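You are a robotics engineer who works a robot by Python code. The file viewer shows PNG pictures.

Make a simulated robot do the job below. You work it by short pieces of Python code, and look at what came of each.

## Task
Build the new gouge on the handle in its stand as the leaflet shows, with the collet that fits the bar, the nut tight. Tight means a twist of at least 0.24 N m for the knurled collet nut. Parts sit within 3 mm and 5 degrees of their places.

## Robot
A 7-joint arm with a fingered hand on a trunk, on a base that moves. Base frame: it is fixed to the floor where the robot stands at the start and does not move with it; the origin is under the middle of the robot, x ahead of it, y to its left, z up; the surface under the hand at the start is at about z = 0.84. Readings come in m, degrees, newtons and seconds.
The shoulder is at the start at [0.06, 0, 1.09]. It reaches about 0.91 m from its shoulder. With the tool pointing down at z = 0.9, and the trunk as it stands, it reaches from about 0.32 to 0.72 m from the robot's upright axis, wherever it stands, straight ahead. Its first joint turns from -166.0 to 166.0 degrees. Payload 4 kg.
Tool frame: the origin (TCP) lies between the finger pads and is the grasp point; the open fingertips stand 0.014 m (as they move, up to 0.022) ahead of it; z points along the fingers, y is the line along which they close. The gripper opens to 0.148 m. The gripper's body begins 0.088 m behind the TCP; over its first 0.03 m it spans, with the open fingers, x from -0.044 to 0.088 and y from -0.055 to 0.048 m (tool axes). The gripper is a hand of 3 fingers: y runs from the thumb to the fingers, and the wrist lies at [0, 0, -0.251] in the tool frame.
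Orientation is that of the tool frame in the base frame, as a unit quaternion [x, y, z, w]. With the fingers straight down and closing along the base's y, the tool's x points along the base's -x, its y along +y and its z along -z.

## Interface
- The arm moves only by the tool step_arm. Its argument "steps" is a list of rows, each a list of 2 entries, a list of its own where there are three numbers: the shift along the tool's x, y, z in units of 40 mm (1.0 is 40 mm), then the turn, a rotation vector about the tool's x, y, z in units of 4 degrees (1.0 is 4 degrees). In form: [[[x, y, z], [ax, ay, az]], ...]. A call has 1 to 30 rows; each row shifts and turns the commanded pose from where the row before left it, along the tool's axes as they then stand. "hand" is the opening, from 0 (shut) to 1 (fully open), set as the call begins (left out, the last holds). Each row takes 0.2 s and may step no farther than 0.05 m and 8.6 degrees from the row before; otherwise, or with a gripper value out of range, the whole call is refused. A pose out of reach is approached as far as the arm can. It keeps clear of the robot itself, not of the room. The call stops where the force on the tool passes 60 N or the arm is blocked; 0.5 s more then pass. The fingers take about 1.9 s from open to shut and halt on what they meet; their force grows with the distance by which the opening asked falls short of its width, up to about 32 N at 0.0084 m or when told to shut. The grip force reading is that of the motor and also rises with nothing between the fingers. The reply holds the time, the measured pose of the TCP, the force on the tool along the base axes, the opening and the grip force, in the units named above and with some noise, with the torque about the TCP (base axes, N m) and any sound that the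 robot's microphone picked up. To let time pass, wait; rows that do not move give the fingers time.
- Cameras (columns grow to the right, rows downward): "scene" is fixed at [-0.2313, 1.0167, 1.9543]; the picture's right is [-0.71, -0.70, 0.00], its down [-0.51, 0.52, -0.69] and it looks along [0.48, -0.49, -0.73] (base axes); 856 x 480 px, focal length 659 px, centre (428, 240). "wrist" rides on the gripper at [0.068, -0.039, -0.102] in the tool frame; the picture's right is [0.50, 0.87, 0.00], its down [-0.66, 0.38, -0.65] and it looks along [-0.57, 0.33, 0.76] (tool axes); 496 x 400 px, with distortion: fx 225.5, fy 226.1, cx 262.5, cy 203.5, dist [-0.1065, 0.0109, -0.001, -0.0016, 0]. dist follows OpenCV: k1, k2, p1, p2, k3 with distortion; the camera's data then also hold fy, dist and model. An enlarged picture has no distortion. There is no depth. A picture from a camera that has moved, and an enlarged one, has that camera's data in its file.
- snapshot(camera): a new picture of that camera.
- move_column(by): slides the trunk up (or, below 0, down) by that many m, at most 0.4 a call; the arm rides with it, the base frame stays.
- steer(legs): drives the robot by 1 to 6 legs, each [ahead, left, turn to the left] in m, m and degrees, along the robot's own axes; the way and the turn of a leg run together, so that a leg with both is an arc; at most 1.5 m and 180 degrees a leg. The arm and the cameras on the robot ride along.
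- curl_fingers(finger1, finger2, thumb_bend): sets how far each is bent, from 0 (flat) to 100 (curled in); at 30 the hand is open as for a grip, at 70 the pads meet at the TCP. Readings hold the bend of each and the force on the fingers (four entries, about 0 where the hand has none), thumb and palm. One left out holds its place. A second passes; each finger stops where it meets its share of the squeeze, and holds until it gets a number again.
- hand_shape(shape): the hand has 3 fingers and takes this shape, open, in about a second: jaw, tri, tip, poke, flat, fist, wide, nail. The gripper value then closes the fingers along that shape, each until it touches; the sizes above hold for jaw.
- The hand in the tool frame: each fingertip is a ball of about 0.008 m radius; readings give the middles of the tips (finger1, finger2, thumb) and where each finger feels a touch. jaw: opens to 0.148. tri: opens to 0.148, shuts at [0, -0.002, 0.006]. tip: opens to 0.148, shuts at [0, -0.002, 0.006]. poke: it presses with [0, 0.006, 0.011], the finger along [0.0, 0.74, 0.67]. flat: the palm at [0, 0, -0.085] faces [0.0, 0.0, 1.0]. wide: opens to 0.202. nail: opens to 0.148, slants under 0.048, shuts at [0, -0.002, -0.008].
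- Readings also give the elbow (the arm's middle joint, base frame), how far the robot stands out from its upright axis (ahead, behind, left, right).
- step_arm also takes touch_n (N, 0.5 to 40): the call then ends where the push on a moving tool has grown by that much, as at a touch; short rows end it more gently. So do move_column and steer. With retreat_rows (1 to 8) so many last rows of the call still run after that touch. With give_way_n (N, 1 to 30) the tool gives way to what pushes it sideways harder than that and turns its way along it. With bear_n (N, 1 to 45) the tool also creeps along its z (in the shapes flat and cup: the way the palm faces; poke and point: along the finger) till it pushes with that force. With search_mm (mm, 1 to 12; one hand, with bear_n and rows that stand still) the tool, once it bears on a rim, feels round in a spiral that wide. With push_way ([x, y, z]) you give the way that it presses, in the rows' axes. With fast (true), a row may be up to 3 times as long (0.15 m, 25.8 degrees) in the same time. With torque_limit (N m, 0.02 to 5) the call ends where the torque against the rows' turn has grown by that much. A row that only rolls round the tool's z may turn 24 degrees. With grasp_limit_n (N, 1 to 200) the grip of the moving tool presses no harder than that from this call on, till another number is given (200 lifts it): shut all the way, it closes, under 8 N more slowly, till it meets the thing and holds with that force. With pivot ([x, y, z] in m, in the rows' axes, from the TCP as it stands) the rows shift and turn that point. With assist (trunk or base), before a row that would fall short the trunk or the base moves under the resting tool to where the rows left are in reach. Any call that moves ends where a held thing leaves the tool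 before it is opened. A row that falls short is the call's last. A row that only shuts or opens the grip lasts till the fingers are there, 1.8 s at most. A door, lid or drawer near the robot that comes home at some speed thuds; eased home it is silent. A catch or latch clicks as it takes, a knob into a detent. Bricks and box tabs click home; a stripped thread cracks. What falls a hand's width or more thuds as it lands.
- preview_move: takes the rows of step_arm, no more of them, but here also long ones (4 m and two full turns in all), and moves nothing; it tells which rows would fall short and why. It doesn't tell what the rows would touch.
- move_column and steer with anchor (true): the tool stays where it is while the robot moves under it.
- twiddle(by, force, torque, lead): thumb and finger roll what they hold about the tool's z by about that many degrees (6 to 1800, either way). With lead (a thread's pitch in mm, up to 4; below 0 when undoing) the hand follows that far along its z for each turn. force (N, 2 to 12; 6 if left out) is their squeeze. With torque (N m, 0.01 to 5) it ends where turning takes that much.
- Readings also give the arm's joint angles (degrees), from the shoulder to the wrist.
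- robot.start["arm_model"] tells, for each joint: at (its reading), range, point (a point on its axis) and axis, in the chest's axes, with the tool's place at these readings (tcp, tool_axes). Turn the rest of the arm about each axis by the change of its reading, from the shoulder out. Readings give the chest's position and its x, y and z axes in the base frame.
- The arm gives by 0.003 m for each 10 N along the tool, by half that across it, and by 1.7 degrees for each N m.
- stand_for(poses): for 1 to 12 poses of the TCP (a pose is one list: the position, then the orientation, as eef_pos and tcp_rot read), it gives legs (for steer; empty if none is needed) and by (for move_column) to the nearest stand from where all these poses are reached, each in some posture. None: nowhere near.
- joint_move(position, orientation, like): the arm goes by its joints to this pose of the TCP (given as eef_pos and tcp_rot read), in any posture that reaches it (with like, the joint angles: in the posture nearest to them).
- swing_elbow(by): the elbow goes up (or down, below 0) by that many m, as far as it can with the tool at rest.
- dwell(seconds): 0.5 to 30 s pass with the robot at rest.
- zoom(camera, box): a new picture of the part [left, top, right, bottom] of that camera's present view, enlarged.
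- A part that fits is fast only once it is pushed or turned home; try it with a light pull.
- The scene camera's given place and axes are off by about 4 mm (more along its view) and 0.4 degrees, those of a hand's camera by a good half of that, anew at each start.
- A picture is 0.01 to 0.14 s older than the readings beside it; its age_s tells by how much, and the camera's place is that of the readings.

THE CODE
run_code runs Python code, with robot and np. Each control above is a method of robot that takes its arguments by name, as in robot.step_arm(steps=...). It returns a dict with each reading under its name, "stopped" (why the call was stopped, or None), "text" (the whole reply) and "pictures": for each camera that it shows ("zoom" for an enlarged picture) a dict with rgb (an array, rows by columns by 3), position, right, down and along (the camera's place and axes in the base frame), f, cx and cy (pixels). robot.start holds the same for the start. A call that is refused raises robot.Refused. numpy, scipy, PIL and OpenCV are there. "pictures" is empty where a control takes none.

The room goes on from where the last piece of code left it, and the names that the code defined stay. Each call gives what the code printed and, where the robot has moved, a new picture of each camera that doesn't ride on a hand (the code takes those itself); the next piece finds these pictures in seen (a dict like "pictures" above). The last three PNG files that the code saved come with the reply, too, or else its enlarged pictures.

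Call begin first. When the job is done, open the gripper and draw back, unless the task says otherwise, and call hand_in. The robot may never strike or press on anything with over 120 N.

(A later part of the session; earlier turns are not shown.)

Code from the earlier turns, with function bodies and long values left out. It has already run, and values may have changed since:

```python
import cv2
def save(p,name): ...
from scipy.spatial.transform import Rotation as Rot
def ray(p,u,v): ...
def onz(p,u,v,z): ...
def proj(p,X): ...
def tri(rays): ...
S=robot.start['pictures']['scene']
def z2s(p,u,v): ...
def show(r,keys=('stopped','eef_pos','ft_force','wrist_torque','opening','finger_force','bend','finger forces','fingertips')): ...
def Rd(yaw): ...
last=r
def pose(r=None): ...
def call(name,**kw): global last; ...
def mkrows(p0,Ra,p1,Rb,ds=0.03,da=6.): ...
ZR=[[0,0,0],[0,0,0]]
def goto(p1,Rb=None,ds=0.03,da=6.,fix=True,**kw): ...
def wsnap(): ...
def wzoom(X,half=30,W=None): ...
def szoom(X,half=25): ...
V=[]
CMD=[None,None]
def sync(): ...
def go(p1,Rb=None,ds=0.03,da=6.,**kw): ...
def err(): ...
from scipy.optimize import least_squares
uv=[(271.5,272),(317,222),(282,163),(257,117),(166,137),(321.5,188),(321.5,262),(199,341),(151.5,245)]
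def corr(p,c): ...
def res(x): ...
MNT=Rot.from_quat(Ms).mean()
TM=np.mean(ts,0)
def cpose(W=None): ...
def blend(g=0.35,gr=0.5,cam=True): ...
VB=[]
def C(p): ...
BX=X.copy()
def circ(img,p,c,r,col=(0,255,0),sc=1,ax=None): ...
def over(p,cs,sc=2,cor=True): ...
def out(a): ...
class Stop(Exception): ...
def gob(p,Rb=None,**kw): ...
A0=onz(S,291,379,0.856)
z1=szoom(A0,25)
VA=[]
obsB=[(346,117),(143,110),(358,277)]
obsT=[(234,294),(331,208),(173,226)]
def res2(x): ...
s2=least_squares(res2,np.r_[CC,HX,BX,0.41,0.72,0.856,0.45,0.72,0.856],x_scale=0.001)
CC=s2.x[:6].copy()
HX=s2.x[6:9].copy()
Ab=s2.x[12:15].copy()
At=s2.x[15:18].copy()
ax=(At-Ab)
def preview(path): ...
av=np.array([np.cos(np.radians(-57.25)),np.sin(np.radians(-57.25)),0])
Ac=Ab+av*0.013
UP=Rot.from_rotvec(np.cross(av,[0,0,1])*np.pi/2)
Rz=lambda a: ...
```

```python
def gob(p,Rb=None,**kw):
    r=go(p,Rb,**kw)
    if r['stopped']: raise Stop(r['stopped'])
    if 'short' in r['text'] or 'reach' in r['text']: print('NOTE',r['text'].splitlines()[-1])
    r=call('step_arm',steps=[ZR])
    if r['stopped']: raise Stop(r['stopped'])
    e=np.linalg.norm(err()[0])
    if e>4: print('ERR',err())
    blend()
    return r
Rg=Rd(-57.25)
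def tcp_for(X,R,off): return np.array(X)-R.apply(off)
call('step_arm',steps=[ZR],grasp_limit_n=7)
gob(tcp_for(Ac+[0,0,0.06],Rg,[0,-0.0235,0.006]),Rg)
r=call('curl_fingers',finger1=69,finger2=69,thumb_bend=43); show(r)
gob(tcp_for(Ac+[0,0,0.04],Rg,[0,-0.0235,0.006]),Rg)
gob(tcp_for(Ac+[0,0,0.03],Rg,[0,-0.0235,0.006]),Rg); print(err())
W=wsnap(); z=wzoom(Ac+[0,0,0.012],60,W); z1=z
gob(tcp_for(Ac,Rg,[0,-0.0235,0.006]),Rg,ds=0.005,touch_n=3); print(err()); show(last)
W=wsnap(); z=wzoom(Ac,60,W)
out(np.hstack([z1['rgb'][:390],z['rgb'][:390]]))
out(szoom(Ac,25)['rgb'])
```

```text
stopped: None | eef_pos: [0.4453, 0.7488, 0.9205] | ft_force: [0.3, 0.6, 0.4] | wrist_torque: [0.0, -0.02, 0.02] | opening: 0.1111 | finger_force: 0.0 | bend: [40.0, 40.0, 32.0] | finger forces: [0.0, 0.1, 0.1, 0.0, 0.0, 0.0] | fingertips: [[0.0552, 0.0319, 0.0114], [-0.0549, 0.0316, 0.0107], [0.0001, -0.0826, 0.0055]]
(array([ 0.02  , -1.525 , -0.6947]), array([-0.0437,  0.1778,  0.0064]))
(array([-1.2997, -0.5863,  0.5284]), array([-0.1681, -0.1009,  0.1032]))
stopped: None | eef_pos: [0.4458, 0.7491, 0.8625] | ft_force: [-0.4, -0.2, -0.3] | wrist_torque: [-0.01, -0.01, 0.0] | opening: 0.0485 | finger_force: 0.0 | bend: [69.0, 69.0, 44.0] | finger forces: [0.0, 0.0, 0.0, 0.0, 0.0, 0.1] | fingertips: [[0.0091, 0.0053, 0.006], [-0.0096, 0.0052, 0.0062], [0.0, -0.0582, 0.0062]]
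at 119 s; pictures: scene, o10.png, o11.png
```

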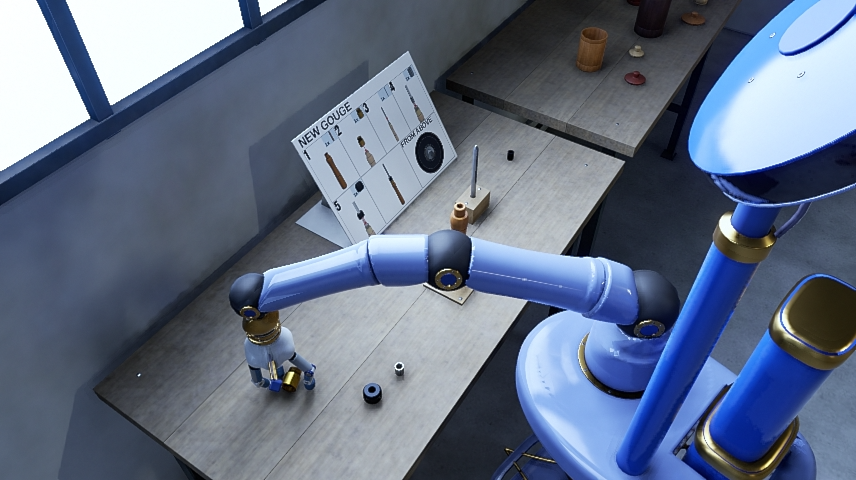

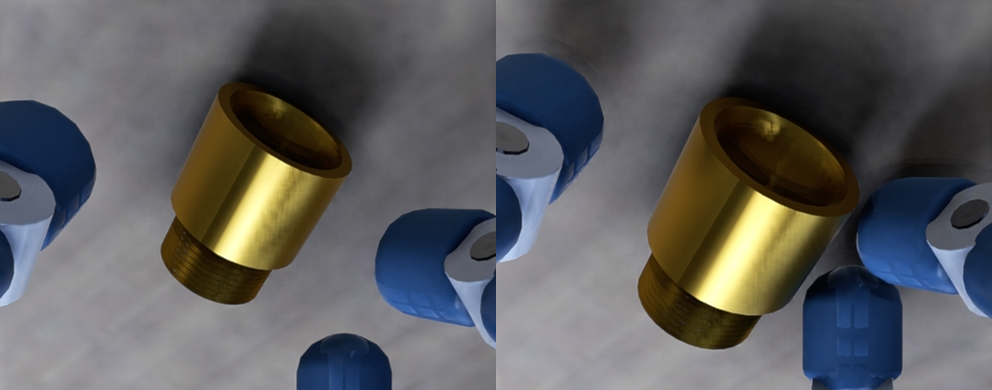

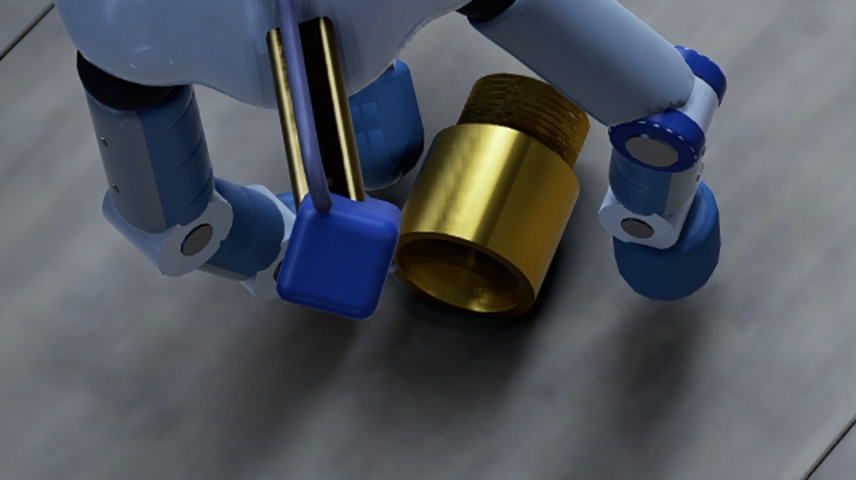

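```python
gob(tcp_for(Ac-[0,0,0.0005],Rg,[0,-0.0205,0.006]),Rg,ds=0.002); show(last)
for b in (49,52,54,56,58):
    r=call('curl_fingers',thumb_bend=b); r=call('dwell',seconds=0.7); show(r,('bend','finger forces','fingertips','touch','finger_force','mean force'))
    if max(r['finger forces'])>4: break
W=wsnap(); z=wzoom(Ac,60,W); out(z['rgb'])
```

```text
stopped: None | eef_pos: [0.4448, 0.7481, 0.863] | ft_force: [0.7, 0.4, 0.5] | wrist_torque: [0.03, 0.02, -0.02] | opening: 0.0485 | finger_force: 0.1 | bend: [69.0, 69.0, 44.0] | finger forces: [0.0, 0.0, 0.1, 0.0, 0.1, 0.1] | fingertips: [[0.0091, 0.0053, 0.006], [-0.0096, 0.0052, 0.0062], [0.0, -0.0582, 0.0062]]
bend: [69.0, 69.0, 49.0] | finger forces: [0.1, 0.0, 0.1, 0.0, 0.0, 0.0] | fingertips: [[0.0091, 0.0053, 0.006], [-0.0096, 0.0052, 0.0062], [-0.0003, -0.046, 0.0053]] | touch: None | finger_force: 0.0 | mean force: [0.12, -0.29, 0.3]
bend: [70.0, 69.0, 51.0] | finger forces: [0.0, 0.0, 0.1, 0.0, 0.1, 0.0] | fingertips: [[0.0087, 0.0042, 0.0051], [-0.0083, 0.0032, 0.0064], [-0.0002, -0.0432, 0.0058]] | touch: None | finger_force: 0.3 | mean force: [-0.23, 0.21, -0.1]
bend: [69.0, 70.0, 53.0] | finger forces: [1.8, 1.6, 0.1, 0.0, 2.8, 0.0] | fingertips: [[0.0088, 0.003, 0.0058], [-0.0073, 0.0018, 0.0055], [-0.0004, -0.0384, 0.0054]] | touch: [[0.0087, -0.0029, 0.0048], [-0.0083, -0.0033, 0.0044], [-0.0001, -0.0327, 0.0059]] | finger_force: 3.8 | mean force: [0.33, 0.56, -0.08]
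bend: [69.0, 70.0, 54.0] | finger forces: [2.4, 3.4, 0.0, 0.1, 6.0, 0.0] | fingertips: [[0.0089, 0.0039, 0.0067], [-0.0072, 0.0035, 0.0048], [-0.0003, -0.038, 0.0063]] | touch: [[0.0097, -0.0019, 0.0049], [-0.0074, -0.0026, 0.0056], [0.0002, -0.0314, 0.006]] | finger_force: 5.8 | mean force: [-0.09, 0.18, 0.08]
at 127 s; pictures: scene, o12.png
```

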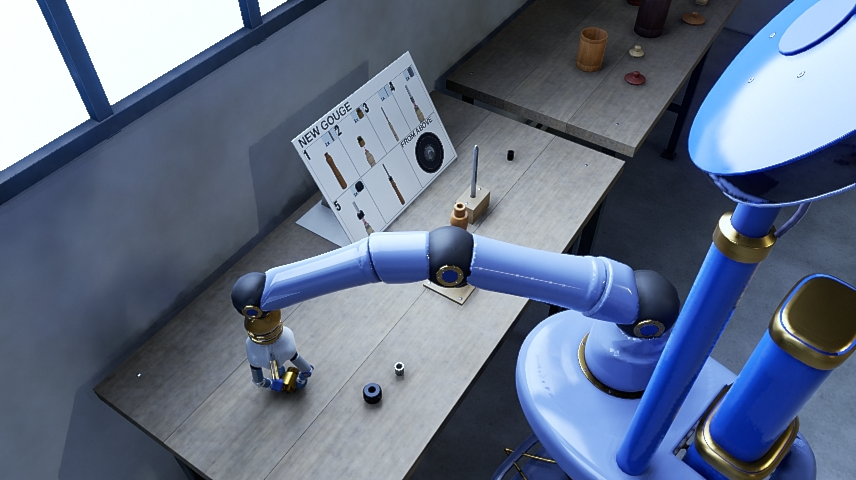

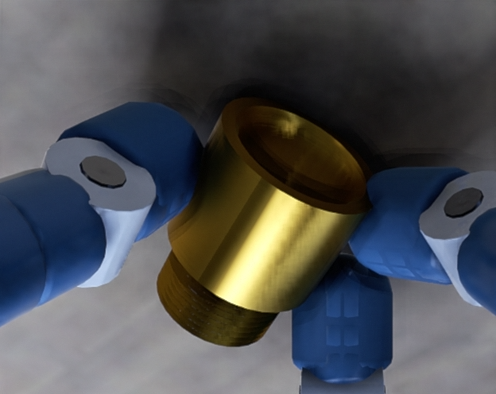

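```python
def hz(off,half=60):
    W=wsnap(); p,R=cpose(W); 
    Wn=dict(W); 
    return wzoom(p+R.apply(off),half,W)
def zb(box): return robot.zoom(camera='wrist',box=box)['pictures']['zoom']
W=wsnap(); u,v=proj(W,Ac); BOX=[float(u-74),float(v-60),float(u+74),float(v+60)]
ims=[zb(BOX)['rgb'][:390]]
gob(CMD[0]+[0,0,0.006],ds=0.003); show(last,('bend','finger forces','touch','mean force'))
ims.append(zb(BOX)['rgb'][:390])
r=call('dwell',seconds=10); show(last,('bend','finger forces','touch','mean force'))
ims.append(zb(BOX)['rgb'][:390])
out(np.hstack(ims))
out(np.hstack([np.abs(ims[0].astype(int)-ims[1]).astype(np.uint8),np.abs(ims[2].astype(int)-ims[1]).astype(np.uint8)*3]))
```

```text
bend: [69.0, 70.0, 55.0] | finger forces: [2.4, 3.6, 0.0, 0.0, 5.8, 0.1] | touch: [[0.0093, -0.002, 0.005], [-0.0075, -0.0024, 0.0049], [-0.0007, -0.0318, 0.0065]] | mean force: [0.12, 0.26, -0.92]
bend: [69.0, 70.0, 55.0] | finger forces: [2.4, 3.5, 0.1, 0.0, 6.0, 0.0] | touch: [[0.0094, -0.0022, 0.0044], [-0.008, -0.0021, 0.0055], [-0.0009, -0.0323, 0.0075]] | mean force: [-0.02, -0.07, -1.07]
at 138 s; pictures: scene, o13.png, o14.png
```

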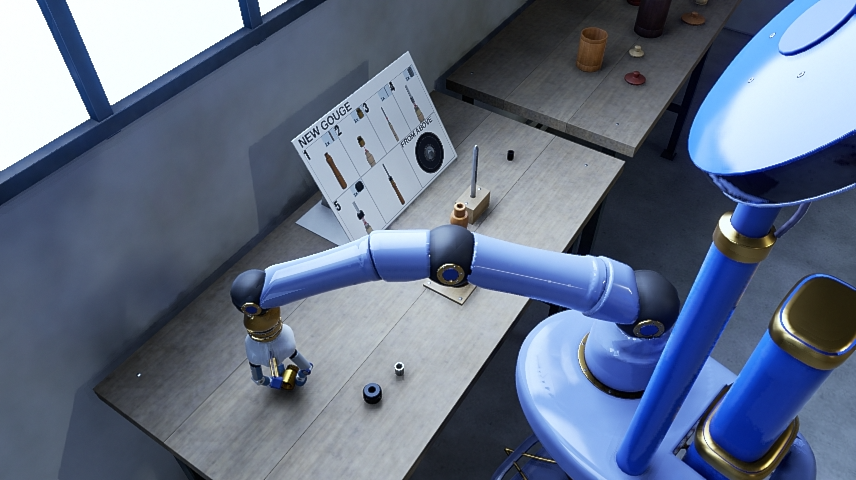

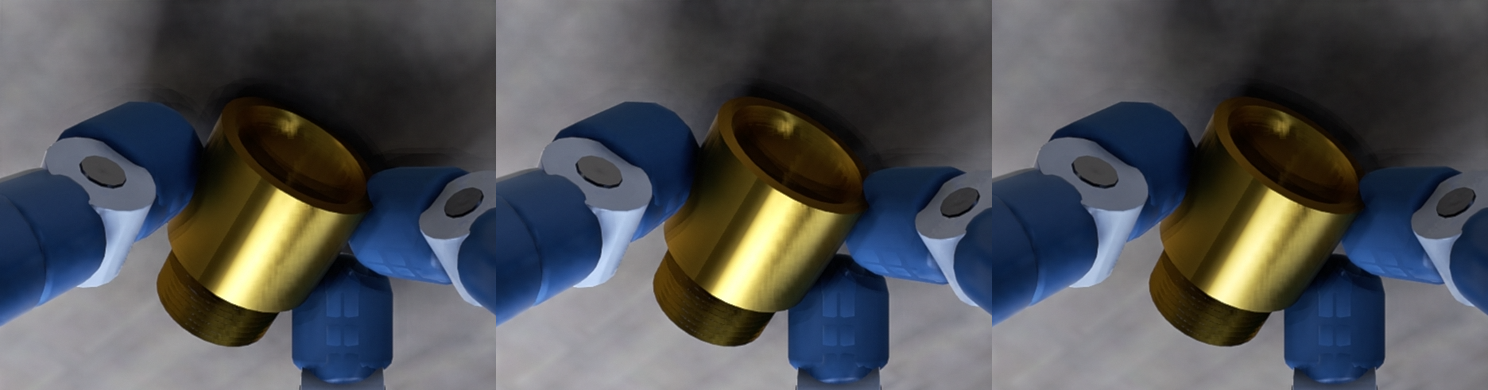

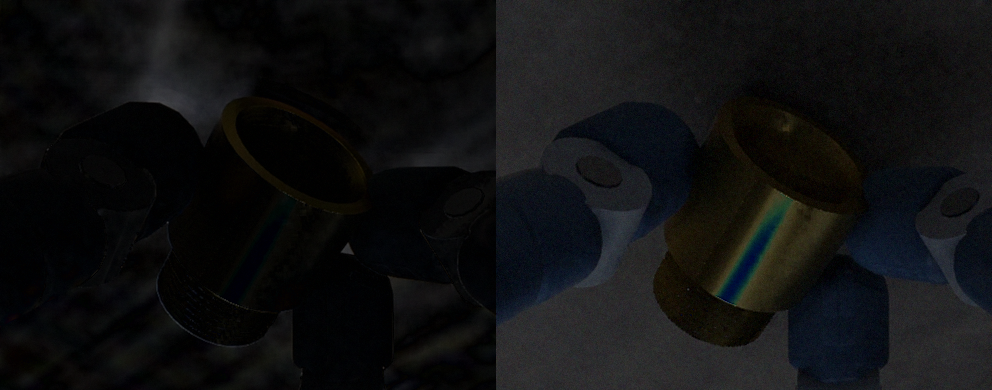

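```python
def intool(p):
    q=dict(p); q['position']=TM.copy(); q['right'],q['down'],q['along']=MNT.as_matrix().T
    return corr(q,CC)
def basis(a):
    a=np.array(a,float); a/=np.linalg.norm(a); e=np.cross(a,[0.3,0.5,0.81]); e/=np.linalg.norm(e); return e,np.cross(a,e),a
def ring(c,a,r,n=72):
    e,f,a=basis(a); t=np.linspace(0,2*np.pi,n,endpoint=False)
    return np.array(c)+r*(np.outer(np.cos(t),e)+np.outer(np.sin(t),f))
def projn(p,P):
    X=np.array(P)-p['position']; c=np.c_[X@p['right'],X@p['down'],X@p['along']]
    return np.c_[p['cx']+p['f']*c[:,0]/c[:,2],p['cy']+p['f']*c[:,1]/c[:,2]]
def draw(p,q,rings,sc=2,gain=1.0):
    img=cv2.resize(np.clip(p['rgb']*gain,0,255).astype(np.uint8),None,fx=sc,fy=sc,interpolation=cv2.INTER_CUBIC)
    for c,a,r in rings:
        for u,v in (projn(q,ring(c,a,r))+0.5)*sc-0.5:
            if abs(u)<1e4 and abs(v)<1e4: cv2.circle(img,(int(round(u)),int(round(v))),1,(0,255,0),-1)
    return img
def adapter(b,a): 
    b=np.array(b);a=np.array(a)
    return [(b,a,0.0157),(b+a*0.025,a,0.0157),(b+a*0.0385,a,0.0122)]
z=zb(BOX)
out(draw(z,intool(z),adapter([0.013,-0.0172,0.006],[-1,0,0]),gain=1.6))
```

```text
at 138 s; pictures: o15.png
```

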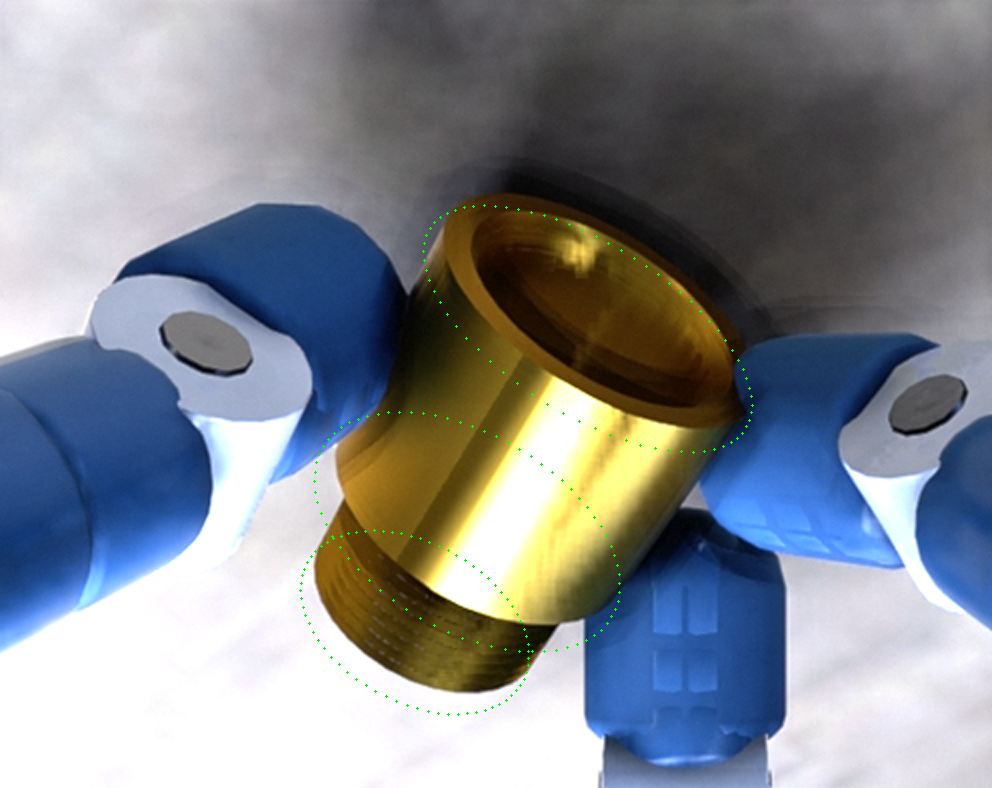

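```python
def ringdist(q,c,a,r,pts):
    P=projn(q,ring(c,a,r,720)); pts=np.array(pts,float)
    o=[]
    cen=P.mean(0)
    for p in pts:
        d=np.linalg.norm(P-p,axis=1); i=d.argmin(); t=P[(i+1)%720]-P[i-1]; n=np.array([t[1],-t[0]]); n/=np.linalg.norm(n)
        if n@(P[i]-cen)<0: n=-n
        o.append((p-P[i])@n)
    return np.array(o)
def h2(pts,sc=2): return (np.array(pts,float)+0.5)/sc-0.5
q=intool(z)
pb=h2([(443,245),(470,200),(505,192),(600,220),(700,295),(742,355),(715,428),(660,420),(560,378),(480,310)])
ps=h2([(337,470),(345,500),(400,565),(480,612),(560,623)])
pt=h2([(314,565),(340,630),(400,675),(470,692),(520,675)])
def f(x):
    b=x[:3];a=np.array([-1,x[3],x[4]]);a/=np.linalg.norm(a)
    return np.r_[ringdist(q,b,a,x[5],pb),ringdist(q,b+a*x[6],a,x[5],ps),ringdist(q,b+a*x[7],a,x[8],pt),(b[2]-0.006)/0.001,(x[5]-0.0153)/0.0005,x[3]/0.03,x[4]/0.02,(x[7]-0.0385)/0.001,(x[8]-0.012)/0.0005]
s3=least_squares(f,[0.014,-0.017,0.006,0,0,0.0153,0.025,0.0385,0.012],x_scale=0.001,diff_step=1e-3); print(s3.x,s3.fun.round(1))
```

```text
[ 0.0146 -0.0171  0.0066 -0.005  -0.0033  0.0149  0.0242  0.0376  0.0119] [ 0.7 -0.4  1.3  1.1 -0.9 -1.9  1.2 -1.  -0.2 -0.3 -0.8  0.1 -0.2  0.5
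  0.2 -0.4 -0.1 -0.2  0.2  0.4  0.6 -0.9 -0.2 -0.2 -0.9 -0.2]
at 138 s; pictures: none, as the robot has not moved
```

```python
AB=np.array([0.0146,-0.0171,0.0066])
K=('bend','finger forces','touch','joint angles','elbow')
gob([0.44,0.70,0.90],ds=0.01); show(last,K)
gob([0.45,0.60,0.95],ds=0.012); show(last,K)
Rh=Rz(-32.75)*UP*Rg; print(Rh.as_matrix())
gob([0.45,0.52,1.05],Rh,ds=0.012,da=3.5); show(last,K)
z=zb(BOX)
out(draw(z,intool(z),[(AB,[-1,0,0],0.0149),(AB-[0.0242,0,0],[-1,0,0],0.0149),(AB-[0.0376,0,0],[-1,0,0],0.0119)],gain=1.2))
```

```text
bend: [69.0, 70.0, 55.0] | finger forces: [2.5, 3.5, 0.0, 0.0, 5.9, 0.1] | touch: [[0.0088, -0.0019, 0.006], [-0.0088, -0.0013, 0.0054], [0.0001, -0.0312, 0.0064]] | joint angles: [-37.5, 54.3, 9.0, 61.8, -8.2, 64.4, 13.7] | elbow: [0.2215, 0.4813, 1.2565]
bend: [69.0, 70.0, 55.0] | finger forces: [2.4, 3.6, 0.0, 0.0, 5.9, 0.1] | touch: [[0.0097, -0.0017, 0.0045], [-0.0076, -0.0014, 0.0052], [-0.0007, -0.0318, 0.0057]] | joint angles: [-27.7, 40.5, 9.3, 78.8, -7.0, 61.2, 5.5] | elbow: [0.2067, 0.4169, 1.3246]
[[ 0.  1.  0.]
 [ 0.  0. -1.]
 [-1.  0.  0.]]
NOTE chest axes: [[1.0, 0.001, -0.0001], [-0.001, 1.0, -0.0002], [0.0001, 0.0002, 1.0]]
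ERR (array([  0. ,  11. , -11.2]), array([11.7727,  3.618 ,  3.7328]))
bend: [69.0, 70.0, 55.0] | finger forces: [2.3, 3.6, 0.0, 0.0, 6.0, 0.1] | touch: [[0.0094, -0.0025, 0.0057], [-0.0071, -0.0015, 0.0052], [-0.0001, -0.0314, 0.0064]] | joint angles: [-63.0, 83.2, -66.7, 35.0, -6.3, 115.1, 10.8] | elbow: [0.1741, 0.5817, 1.1182]
at 148 s; pictures: scene, o16.png
```

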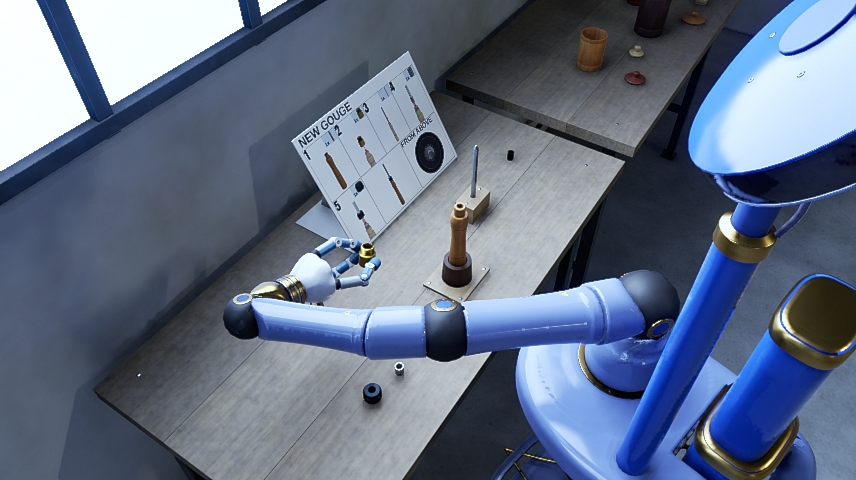

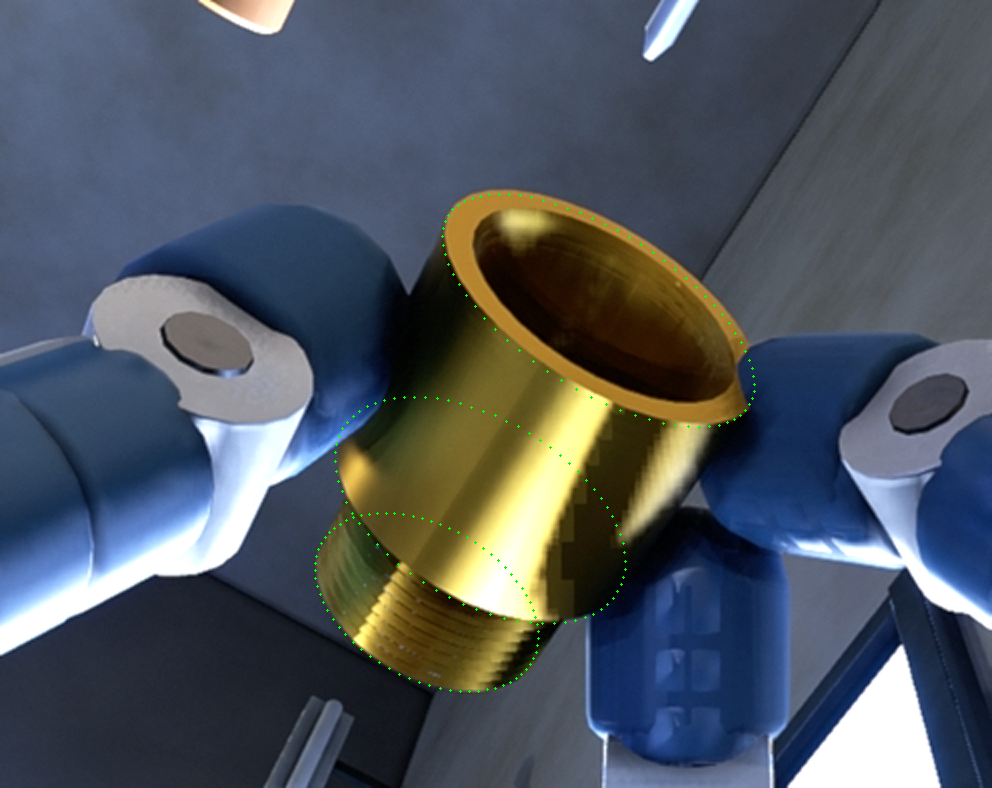

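```python
print(last['text'])
def resync():
    call('dwell',seconds=0.5); CMD[0],CMD[1]=pose(); blend(0.5,0.5)
resync(); print(CMD[0],CMD[1].as_matrix())
AM=robot.start['arm_model']
def fk(q,r=None):
    r=r or last
    Rc=np.array(r['chest axes']).T; pc=np.array(r['chest position'])
    R=np.eye(3); t=np.zeros(3); pts=[]; axs=[]
    for i in range(7):
        p=np.array(AM['point'][i]); a=np.array(AM['axis'][i])
        pts.append(Rc@(R@p+t)+pc); axs.append(Rc@R@a)
        Ri=Rot.from_rotvec(a/np.linalg.norm(a)*np.radians(q[i]-AM['at'][i])).as_matrix()
        t=t+R@(p-Ri@p); R=R@Ri
    return Rc@(R@np.array(AM['tcp'])+t)+pc,Rot.from_matrix(Rc@R@np.array(AM['tool_axes']).T),np.array(pts),np.array(axs)
p,R,pts,_=fk(last['joint angles']); print(p,R.as_quat(),last['eef_pos'],last['tcp_rot'],pts[3],last['elbow'])
LIM=np.array(AM['range'])
def ik(p,R,q0):
    q0=np.array(q0,float)
    def f(q):
        pp,RR,_,_=fk(q); return np.r_[(pp-p)*1000,np.degrees((RR*R.inv()).as_rotvec())*3,(q-q0)*0.003]
    s=least_squares(f,np.clip(q0,LIM[:,0]+.01,LIM[:,1]-.01),bounds=(LIM[:,0],LIM[:,1])); return s.x.round(1),float(np.linalg.norm(s.fun[:6]).round(2))
for az in (-90,-75,-60,-45):
    Rt=Rz(az+57.25)*UP*Rg
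    print(az,ik(tcp_for([HX[0],HX[1],1.07],Rt,AB),Rt,last['joint angles']))
```

```text
time_s: 148.4
eef_pos: [0.45, 0.531, 1.0388]
tcp_rot: [0.516, 0.58, -0.445, 0.446]
ft_force: [0.2, 0.5, -1.1]
mean force: [-0.57, -0.57, -0.73]
wrist_torque: [0.04, -0.05, 0.0]
opening: 0.0281
finger_force: 6.2
shape: fingers
bend: [69.0, 70.0, 55.0]
finger forces: [2.3, 3.6, 0.0, 0.0, 6.0, 0.1]
fingertips: [[0.0089, 0.0039, 0.0067], [-0.0072, 0.0035, 0.0048], [-0.0005, -0.0373, 0.0062]]
touch: [[0.0094, -0.0025, 0.0057], [-0.0071, -0.0015, 0.0052], [-0.0001, -0.0314, 0.0064]]
joint angles: [-63.0, 83.2, -66.7, 35.0, -6.3, 115.1, 10.8]
elbow: [0.1741, 0.5817, 1.1182]
joints allow a turn about the tool's z of: [170.0, -180.0]
trunk travel left (down, up): [-0.525, 0.065]
robot x, y, heading: [-0.0669, 0.2981, 0.2]
stands out: [0.561, 0.316, 0.53, 0.297]
chest position: [-0.066, 0.2963, 1.0912]
chest axes: [[1.0, 0.001, -0.0001], [-0.001, 1.0, -0.0003], [0.0001, 0.0003, 1.0]]
[0.4502 0.5307 1.0382] [[-0.0683  0.996   0.0577]
 [ 0.2022  0.0705 -0.9768]
 [-0.9769 -0.0551 -0.2062]]
[0.4497 0.5303 1.0392] [ 0.5169  0.5793 -0.445   0.4464] [0.45, 0.5308, 1.0389] [0.517, 0.58, -0.445, 0.446] [0.1761 0.5804 1.1174] [0.1741, 0.5817, 1.1182]
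-90 (array([-78.4,  76. , -75.2,  95.4, -16.7,  77.2,  16.1]), 0.0)
-75 (array([-89.7,  75.2, -77.5, 109.4, -20.1,  60. ,  19.1]), 0.0)
-60 (array([-100.5,   78.5,  -82. ,  123.2,  -20.9,   40.6,   20.1]), 0.0)
-45 (array([-109.3,   86.4,  -87. ,  136.6,  -14.4,   18.4,   14.8]), 0.0)
at 149 s; pictures: scene
```

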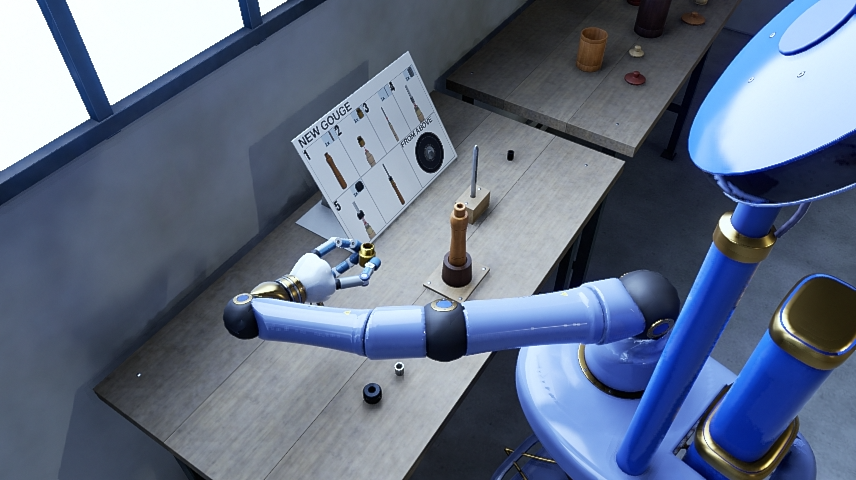

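```python
def gob(p,Rb=None,**kw):
    r=go(p,Rb,**kw)
    if r['stopped']: raise Stop(r['stopped'])
    sh=[l for l in r['text'].splitlines() if 'short' in l or 'reach' in l]
    r=call('step_arm',steps=[ZR])
    if r['stopped']: raise Stop(r['stopped'])
    e,ea=err()
    if sh or np.linalg.norm(e)>5 or np.linalg.norm(ea)>2:
        print('NOTE',sh,e,ea); resync(); raise Stop('short')
    blend()
    return r
gob([0.42,0.45,1.09],ds=0.012)
gob([0.41,0.40,1.10],Rh,ds=0.012,da=3); print(err())
gob(tcp_for([HX[0],HX[1],1.085],Rh,AB),Rh,ds=0.012); print(err())
for zz in (1.08,1.075,1.070):
    gob(tcp_for([HX[0],HX[1],zz],Rh,AB),Rh,ds=0.005); print(err())
show(last,K)
W=wsnap(); z=wzoom([HX[0],HX[1],1.065],60,W)
img=draw(z,intool(z),[(AB,[-1,0,0],0.0149),(AB+[0.01,0,0],[-1,0,0],0.0105),(AB+[0.033,0,0],[-1,0,0],0.012),(AB+[0.033,0,0],[-1,0,0],0.016)],gain=1.0); out(img)
zs=szoom([HX[0],HX[1],1.065],22); out(zs['rgb'])
```

```text
(array([ 0.2453,  1.086 , -0.2401]), array([ 0.1887,  0.0959, -0.2763]))
(array([-0.7433,  0.6136, -0.1515]), array([0.0333, 0.0009, 0.0493]))
(array([ 0.7525, -0.3106,  0.5459]), array([0.0599, 0.0345, 0.0114]))
(array([-0.585 , -0.9677,  0.1312]), array([-0.0325, -0.111 ,  0.0361]))
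(array([-0.3324,  0.371 ,  1.4928]), array([-0.0645, -0.1488,  0.0899]))
bend: [69.0, 70.0, 55.0] | finger forces: [2.4, 3.5, 0.1, 0.1, 5.9, 0.1] | touch: [[0.0092, -0.0021, 0.0043], [-0.0069, -0.0023, 0.0051], [-0.0003, -0.0323, 0.0056]] | joint angles: [-78.7, 76.2, -75.5, 95.9, -16.6, 76.8, 16.3] | elbow: [0.0966, 0.6106, 1.1622]
at 158 s; pictures: scene, o17.png, o18.png
```

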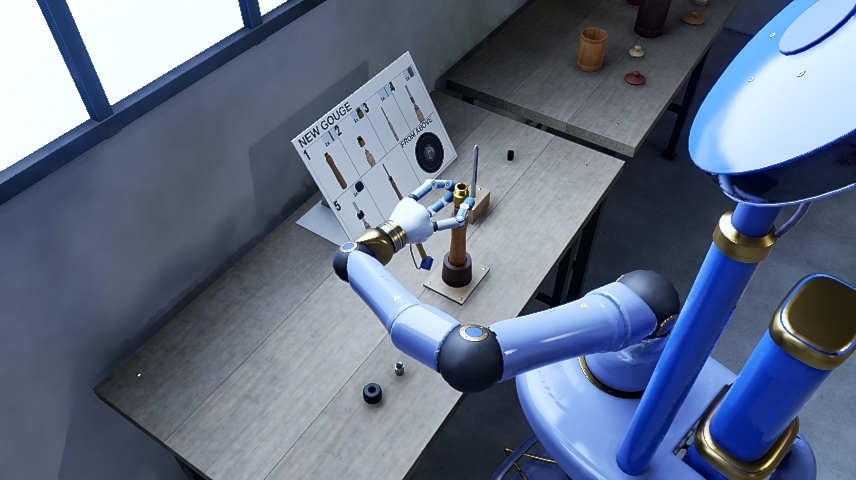

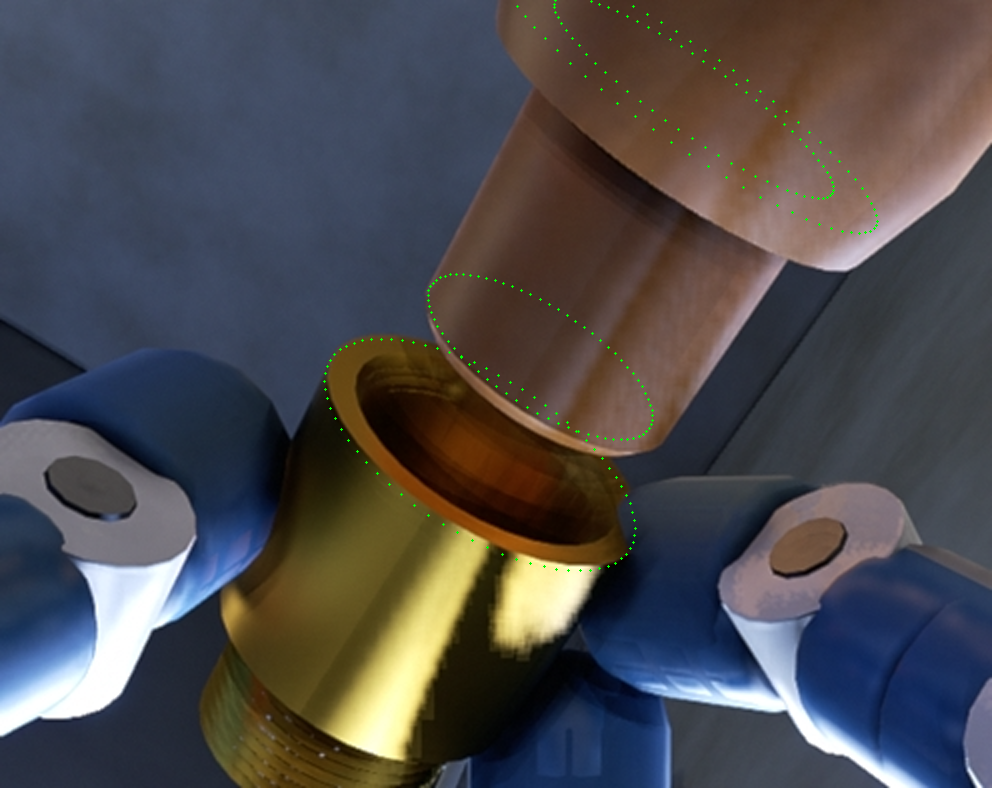

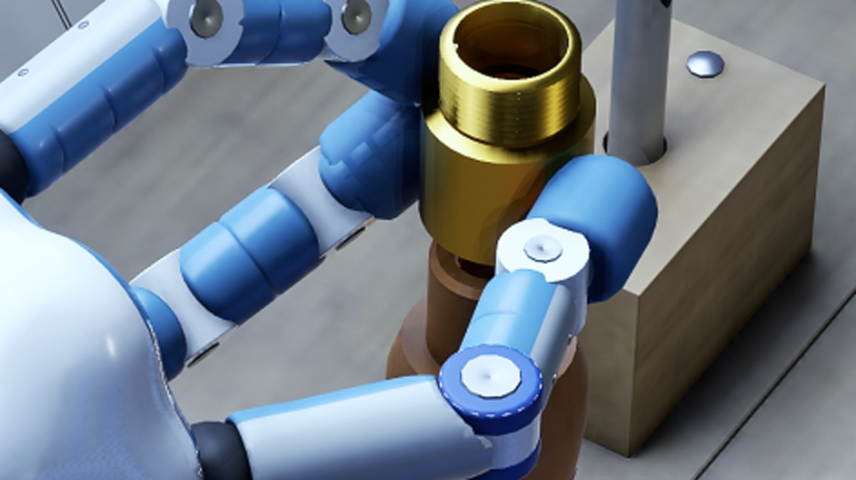

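```python
F=('stopped','eef_pos','ft_force','wrist_torque','finger forces','touch')
go(CMD[0]+[0.0007,0.0007,0]); P0=CMD[0].copy(); R_0=CMD[1]
for dz in (0.008,0.012,0.016,0.020,0.025,0.030,0.034):
    r=go(P0-[0,0,dz],ds=0.001,touch_n=2.5); show(r,F)
    if r['stopped']: break
r=call('dwell',seconds=0.6); show(r,('mean force','eef_pos')); print(r['text'].splitlines()[-1]); print(P0)
W=wsnap(); z=wzoom([HX[0],HX[1],1.055],60,W); out(z['rgb'])
zs=szoom([HX[0],HX[1],1.055],22); out(zs['rgb'])
```

```text
stopped: None | eef_pos: [0.4075, 0.3256, 1.0773] | ft_force: [0.6, -0.6, -1.2] | wrist_torque: [-0.03, -0.01, -0.01] | finger forces: [2.5, 3.5, 0.0, 0.0, 5.9, 0.1] | touch: [[0.0086, -0.0014, 0.0046], [-0.007, -0.0018, 0.0054], [-0.0004, -0.0322, 0.0061]]
stopped: None | eef_pos: [0.4078, 0.3235, 1.0728] | ft_force: [0.5, -0.8, 0.0] | wrist_torque: [-0.01, -0.04, -0.01] | finger forces: [2.3, 3.5, 0.0, 0.1, 5.9, 0.0] | touch: [[0.0089, -0.0022, 0.0053], [-0.0073, -0.0021, 0.0055], [0.0004, -0.0323, 0.0055]]
stopped: None | eef_pos: [0.4079, 0.3241, 1.0687] | ft_force: [-0.5, -0.7, -0.9] | wrist_torque: [-0.01, -0.02, 0.01] | finger forces: [2.5, 3.5, 0.1, 0.0, 5.8, 0.0] | touch: [[0.0084, -0.0021, 0.0049], [-0.0068, -0.0018, 0.0054], [0.0, -0.0317, 0.0059]]
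stopped: None | eef_pos: [0.4083, 0.3232, 1.0649] | ft_force: [0.9, -0.2, -1.9] | wrist_torque: [0.04, 0.0, 0.02] | finger forces: [2.4, 3.5, 0.1, 0.1, 5.9, 0.1] | touch: [[0.0087, -0.0021, 0.0047], [-0.0072, -0.002, 0.0052], [0.0001, -0.0315, 0.0057]]
stopped: None | eef_pos: [0.4068, 0.3234, 1.0599] | ft_force: [-0.7, 0.1, -1.6] | wrist_torque: [-0.01, -0.01, 0.0] | finger forces: [2.5, 3.5, 0.0, 0.0, 6.0, 0.0] | touch: [[0.0088, -0.0018, 0.0049], [-0.0074, -0.0018, 0.005], [0.0, -0.0322, 0.0055]]
stopped: None | eef_pos: [0.408, 0.3252, 1.0533] | ft_force: [-0.3, -0.5, -0.6] | wrist_torque: [0.02, -0.02, -0.02] | finger forces: [2.5, 3.4, 0.1, 0.0, 6.0, 0.1] | touch: [[0.0091, -0.0017, 0.005], [-0.0063, -0.0031, 0.0048], [0.0008, -0.0317, 0.0057]]
STOPPED stopped in row 4: the force on the tool changed by as much as was asked; the commanded pose now lies on the row's line, as far along as the tool got
stopped: stopped in row 4: the force on the tool changed by as much as was asked; the commanded pose now lies on the row's line, as far along as the tool got | eef_pos: [0.4066, 0.3234, 1.0533] | ft_force: [0.6, -0.5, 1.0] | wrist_torque: [0.0, -0.01, -0.04] | finger forces: [2.6, 3.4, 0.0, 0.1, 5.9, 0.0] | touch: [[0.0096, -0.0019, 0.0051], [-0.0076, -0.0006, 0.0042], [0.0003, -0.0323, 0.0065]]
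mean force: [0.27, 0.25, 2.17] | eef_pos: [0.4066, 0.3234, 1.0533]
chest axes: [[1.0, 0.0009, 0.0], [-0.0009, 1.0, -0.0002], [0.0, 0.0002, 1.0]]
[0.4082 0.3236 1.0845]
at 168 s; pictures: scene, o19.png, o20.png
```

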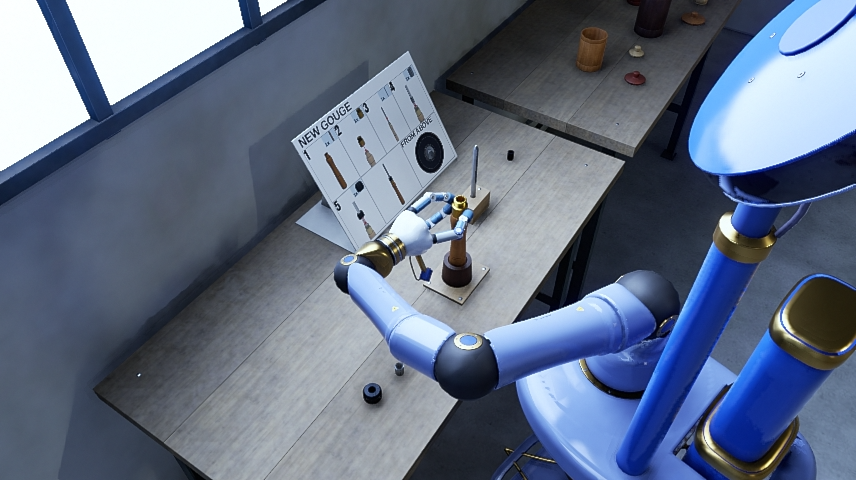

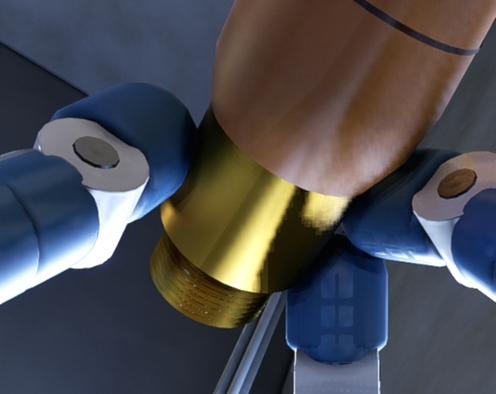

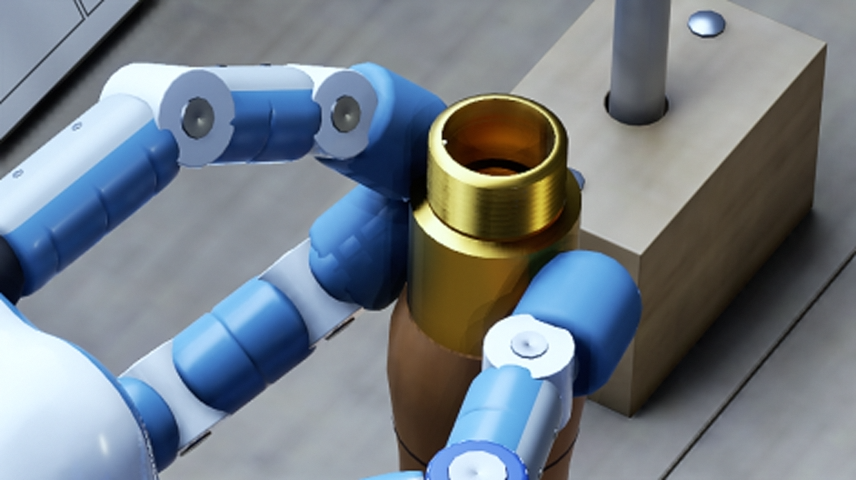

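```python
def tail(r): 
    return [l for l in r['text'].splitlines() if any(w in l for w in ('sound','click','thud','crack','heard','stopped','short','sank','went'))]
CMD[0]=np.array([P0[0],P0[1],1.0530]); CMD[1]=R_0
for i in range(4):
    r=go(CMD[0]-[0,0,0.0007]); t=tail(r); r=call('dwell',seconds=0.5); show(r,('mean force','eef_pos','finger forces')); print(t,tail(r))
    if r['mean force'][2]>7: break
print('pull')
for i in range(7):
    r=go(CMD[0]+[0,0,0.0008]); t=tail(r); r=call('dwell',seconds=0.5); show(r,('mean force','eef_pos','finger forces')); print(t,tail(r))
    if r['mean force'][2]<-3.5: break
zs=szoom([HX[0],HX[1],1.055],22); out(zs['rgb'])
```

```text
mean force: [0.28, 0.58, 1.75] | eef_pos: [0.4076, 0.3229, 1.0524] | finger forces: [2.7, 3.4, 0.1, 0.1, 5.8, 0.0]
[] []
mean force: [0.12, 0.3, 3.62] | eef_pos: [0.4076, 0.3231, 1.0519] | finger forces: [2.7, 3.5, 0.1, 0.0, 5.8, 0.0]
[] []
mean force: [0.3, 0.17, 4.19] | eef_pos: [0.4079, 0.3242, 1.0522] | finger forces: [2.7, 3.3, 0.0, 0.0, 6.0, 0.1]
[] []
mean force: [0.0, 0.68, 5.1] | eef_pos: [0.4064, 0.3243, 1.0502] | finger forces: [2.7, 3.4, 0.1, 0.0, 5.9, 0.0]
['heard: snap'] []
pull
mean force: [0.19, 0.64, 5.14] | eef_pos: [0.4064, 0.3243, 1.0502] | finger forces: [2.6, 3.4, 0.0, 0.1, 6.0, 0.0]
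[] []
mean force: [-0.07, 0.13, 3.37] | eef_pos: [0.4069, 0.3239, 1.0507] | finger forces: [2.5, 3.4, 0.0, 0.0, 6.2, 0.0]
[] []
mean force: [-0.37, 0.23, 1.89] | eef_pos: [0.4073, 0.3234, 1.0525] | finger forces: [2.3, 3.5, 0.0, 0.0, 6.2, 0.1]
[] []
mean force: [-0.16, 0.75, 1.29] | eef_pos: [0.4072, 0.3236, 1.0526] | finger forces: [2.4, 3.4, 0.0, 0.0, 6.2, 0.0]
[] []
mean force: [-0.23, 0.31, -0.7] | eef_pos: [0.407, 0.3249, 1.0532] | finger forces: [2.5, 3.5, 0.0, 0.0, 6.1, 0.1]
[] []
mean force: [0.34, -0.3, -2.29] | eef_pos: [0.4082, 0.3246, 1.0552] | finger forces: [2.6, 3.5, 0.0, 0.1, 6.1, 0.0]
[] []
mean force: [-0.36, 0.2, -2.08] | eef_pos: [0.4083, 0.3254, 1.0554] | finger forces: [2.5, 3.6, 0.0, 0.0, 6.0, 0.0]
[] []
at 178 s; pictures: scene, o21.png
```

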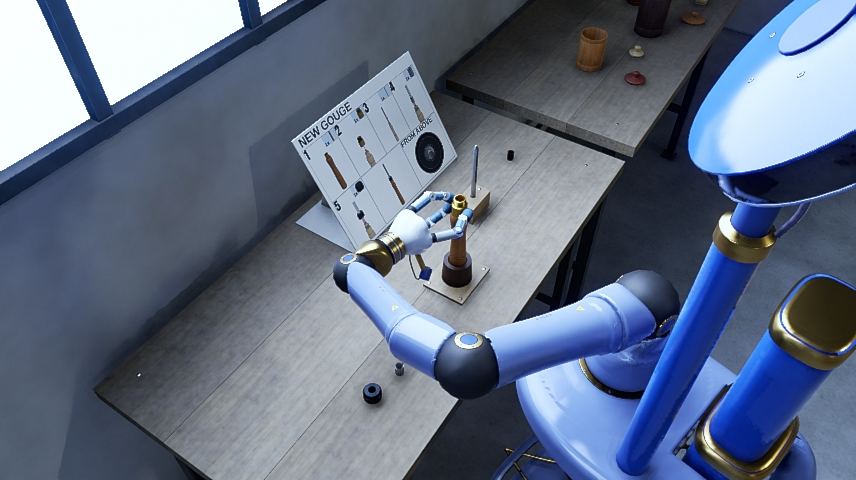

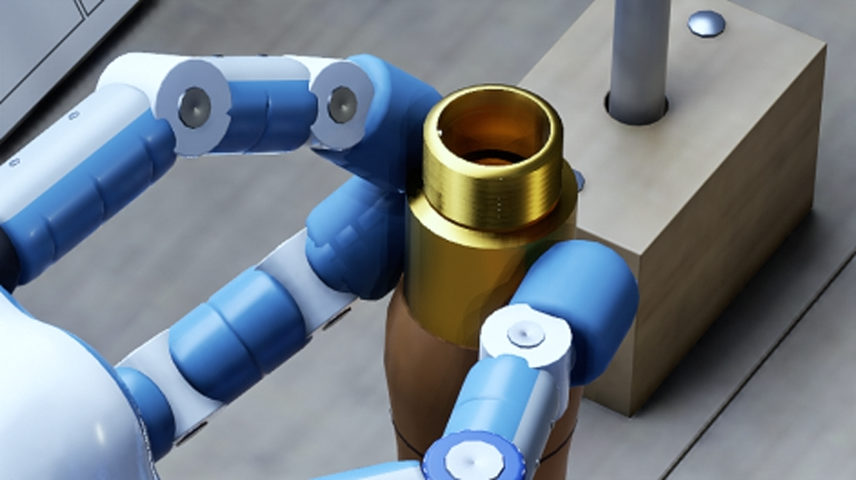

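```python
for i in range(6):
    r=go(CMD[0]-[0,0,0.0007]); t=tail(r); r=call('dwell',seconds=0.5); show(r,('mean force','eef_pos')); 
    if r['mean force'][2]>1.2: break
r=call('curl_fingers',thumb_bend=42); r=call('dwell',seconds=1.0); show(r,('mean force','bend','finger forces'))
gob(CMD[0]+[0.005,0,0],ds=0.003); show(last,('mean force','bend','finger forces'))
gob(CMD[0]+[0,0.05,0.0],ds=0.01)
zs=szoom([HX[0],HX[1],1.055],22); out(zs['rgb'])
zs=szoom([HX[0],HX[1],0.89],30); out(zs['rgb'])
W=wsnap(); out(np.hstack([W['rgb'][:390],wzoom([HX[0],HX[1],1.045],50,W)['rgb'][:390]]))
```

```text
mean force: [-0.06, -0.09, -2.05] | eef_pos: [0.4072, 0.3233, 1.0552]
mean force: [-0.25, 0.35, -2.21] | eef_pos: [0.4075, 0.326, 1.0535]
mean force: [0.02, 0.25, -1.22] | eef_pos: [0.408, 0.3248, 1.0538]
mean force: [-0.12, -0.11, -0.73] | eef_pos: [0.408, 0.3248, 1.0537]
mean force: [0.18, 0.11, 0.23] | eef_pos: [0.4077, 0.3247, 1.0534]
mean force: [-0.2, 0.3, 2.82] | eef_pos: [0.4067, 0.3237, 1.0525]
mean force: [-0.05, 0.3, -0.02] | bend: [69.0, 69.0, 43.0] | finger forces: [0.1, 0.0, 0.0, 0.0, 0.0, 0.0]
mean force: [0.18, -0.27, -0.53] | bend: [69.0, 69.0, 43.0] | finger forces: [0.1, 0.0, 0.0, 0.1, 0.0, 0.1]
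at 189 s; pictures: scene, o22.png, o23.png, o24.png
```

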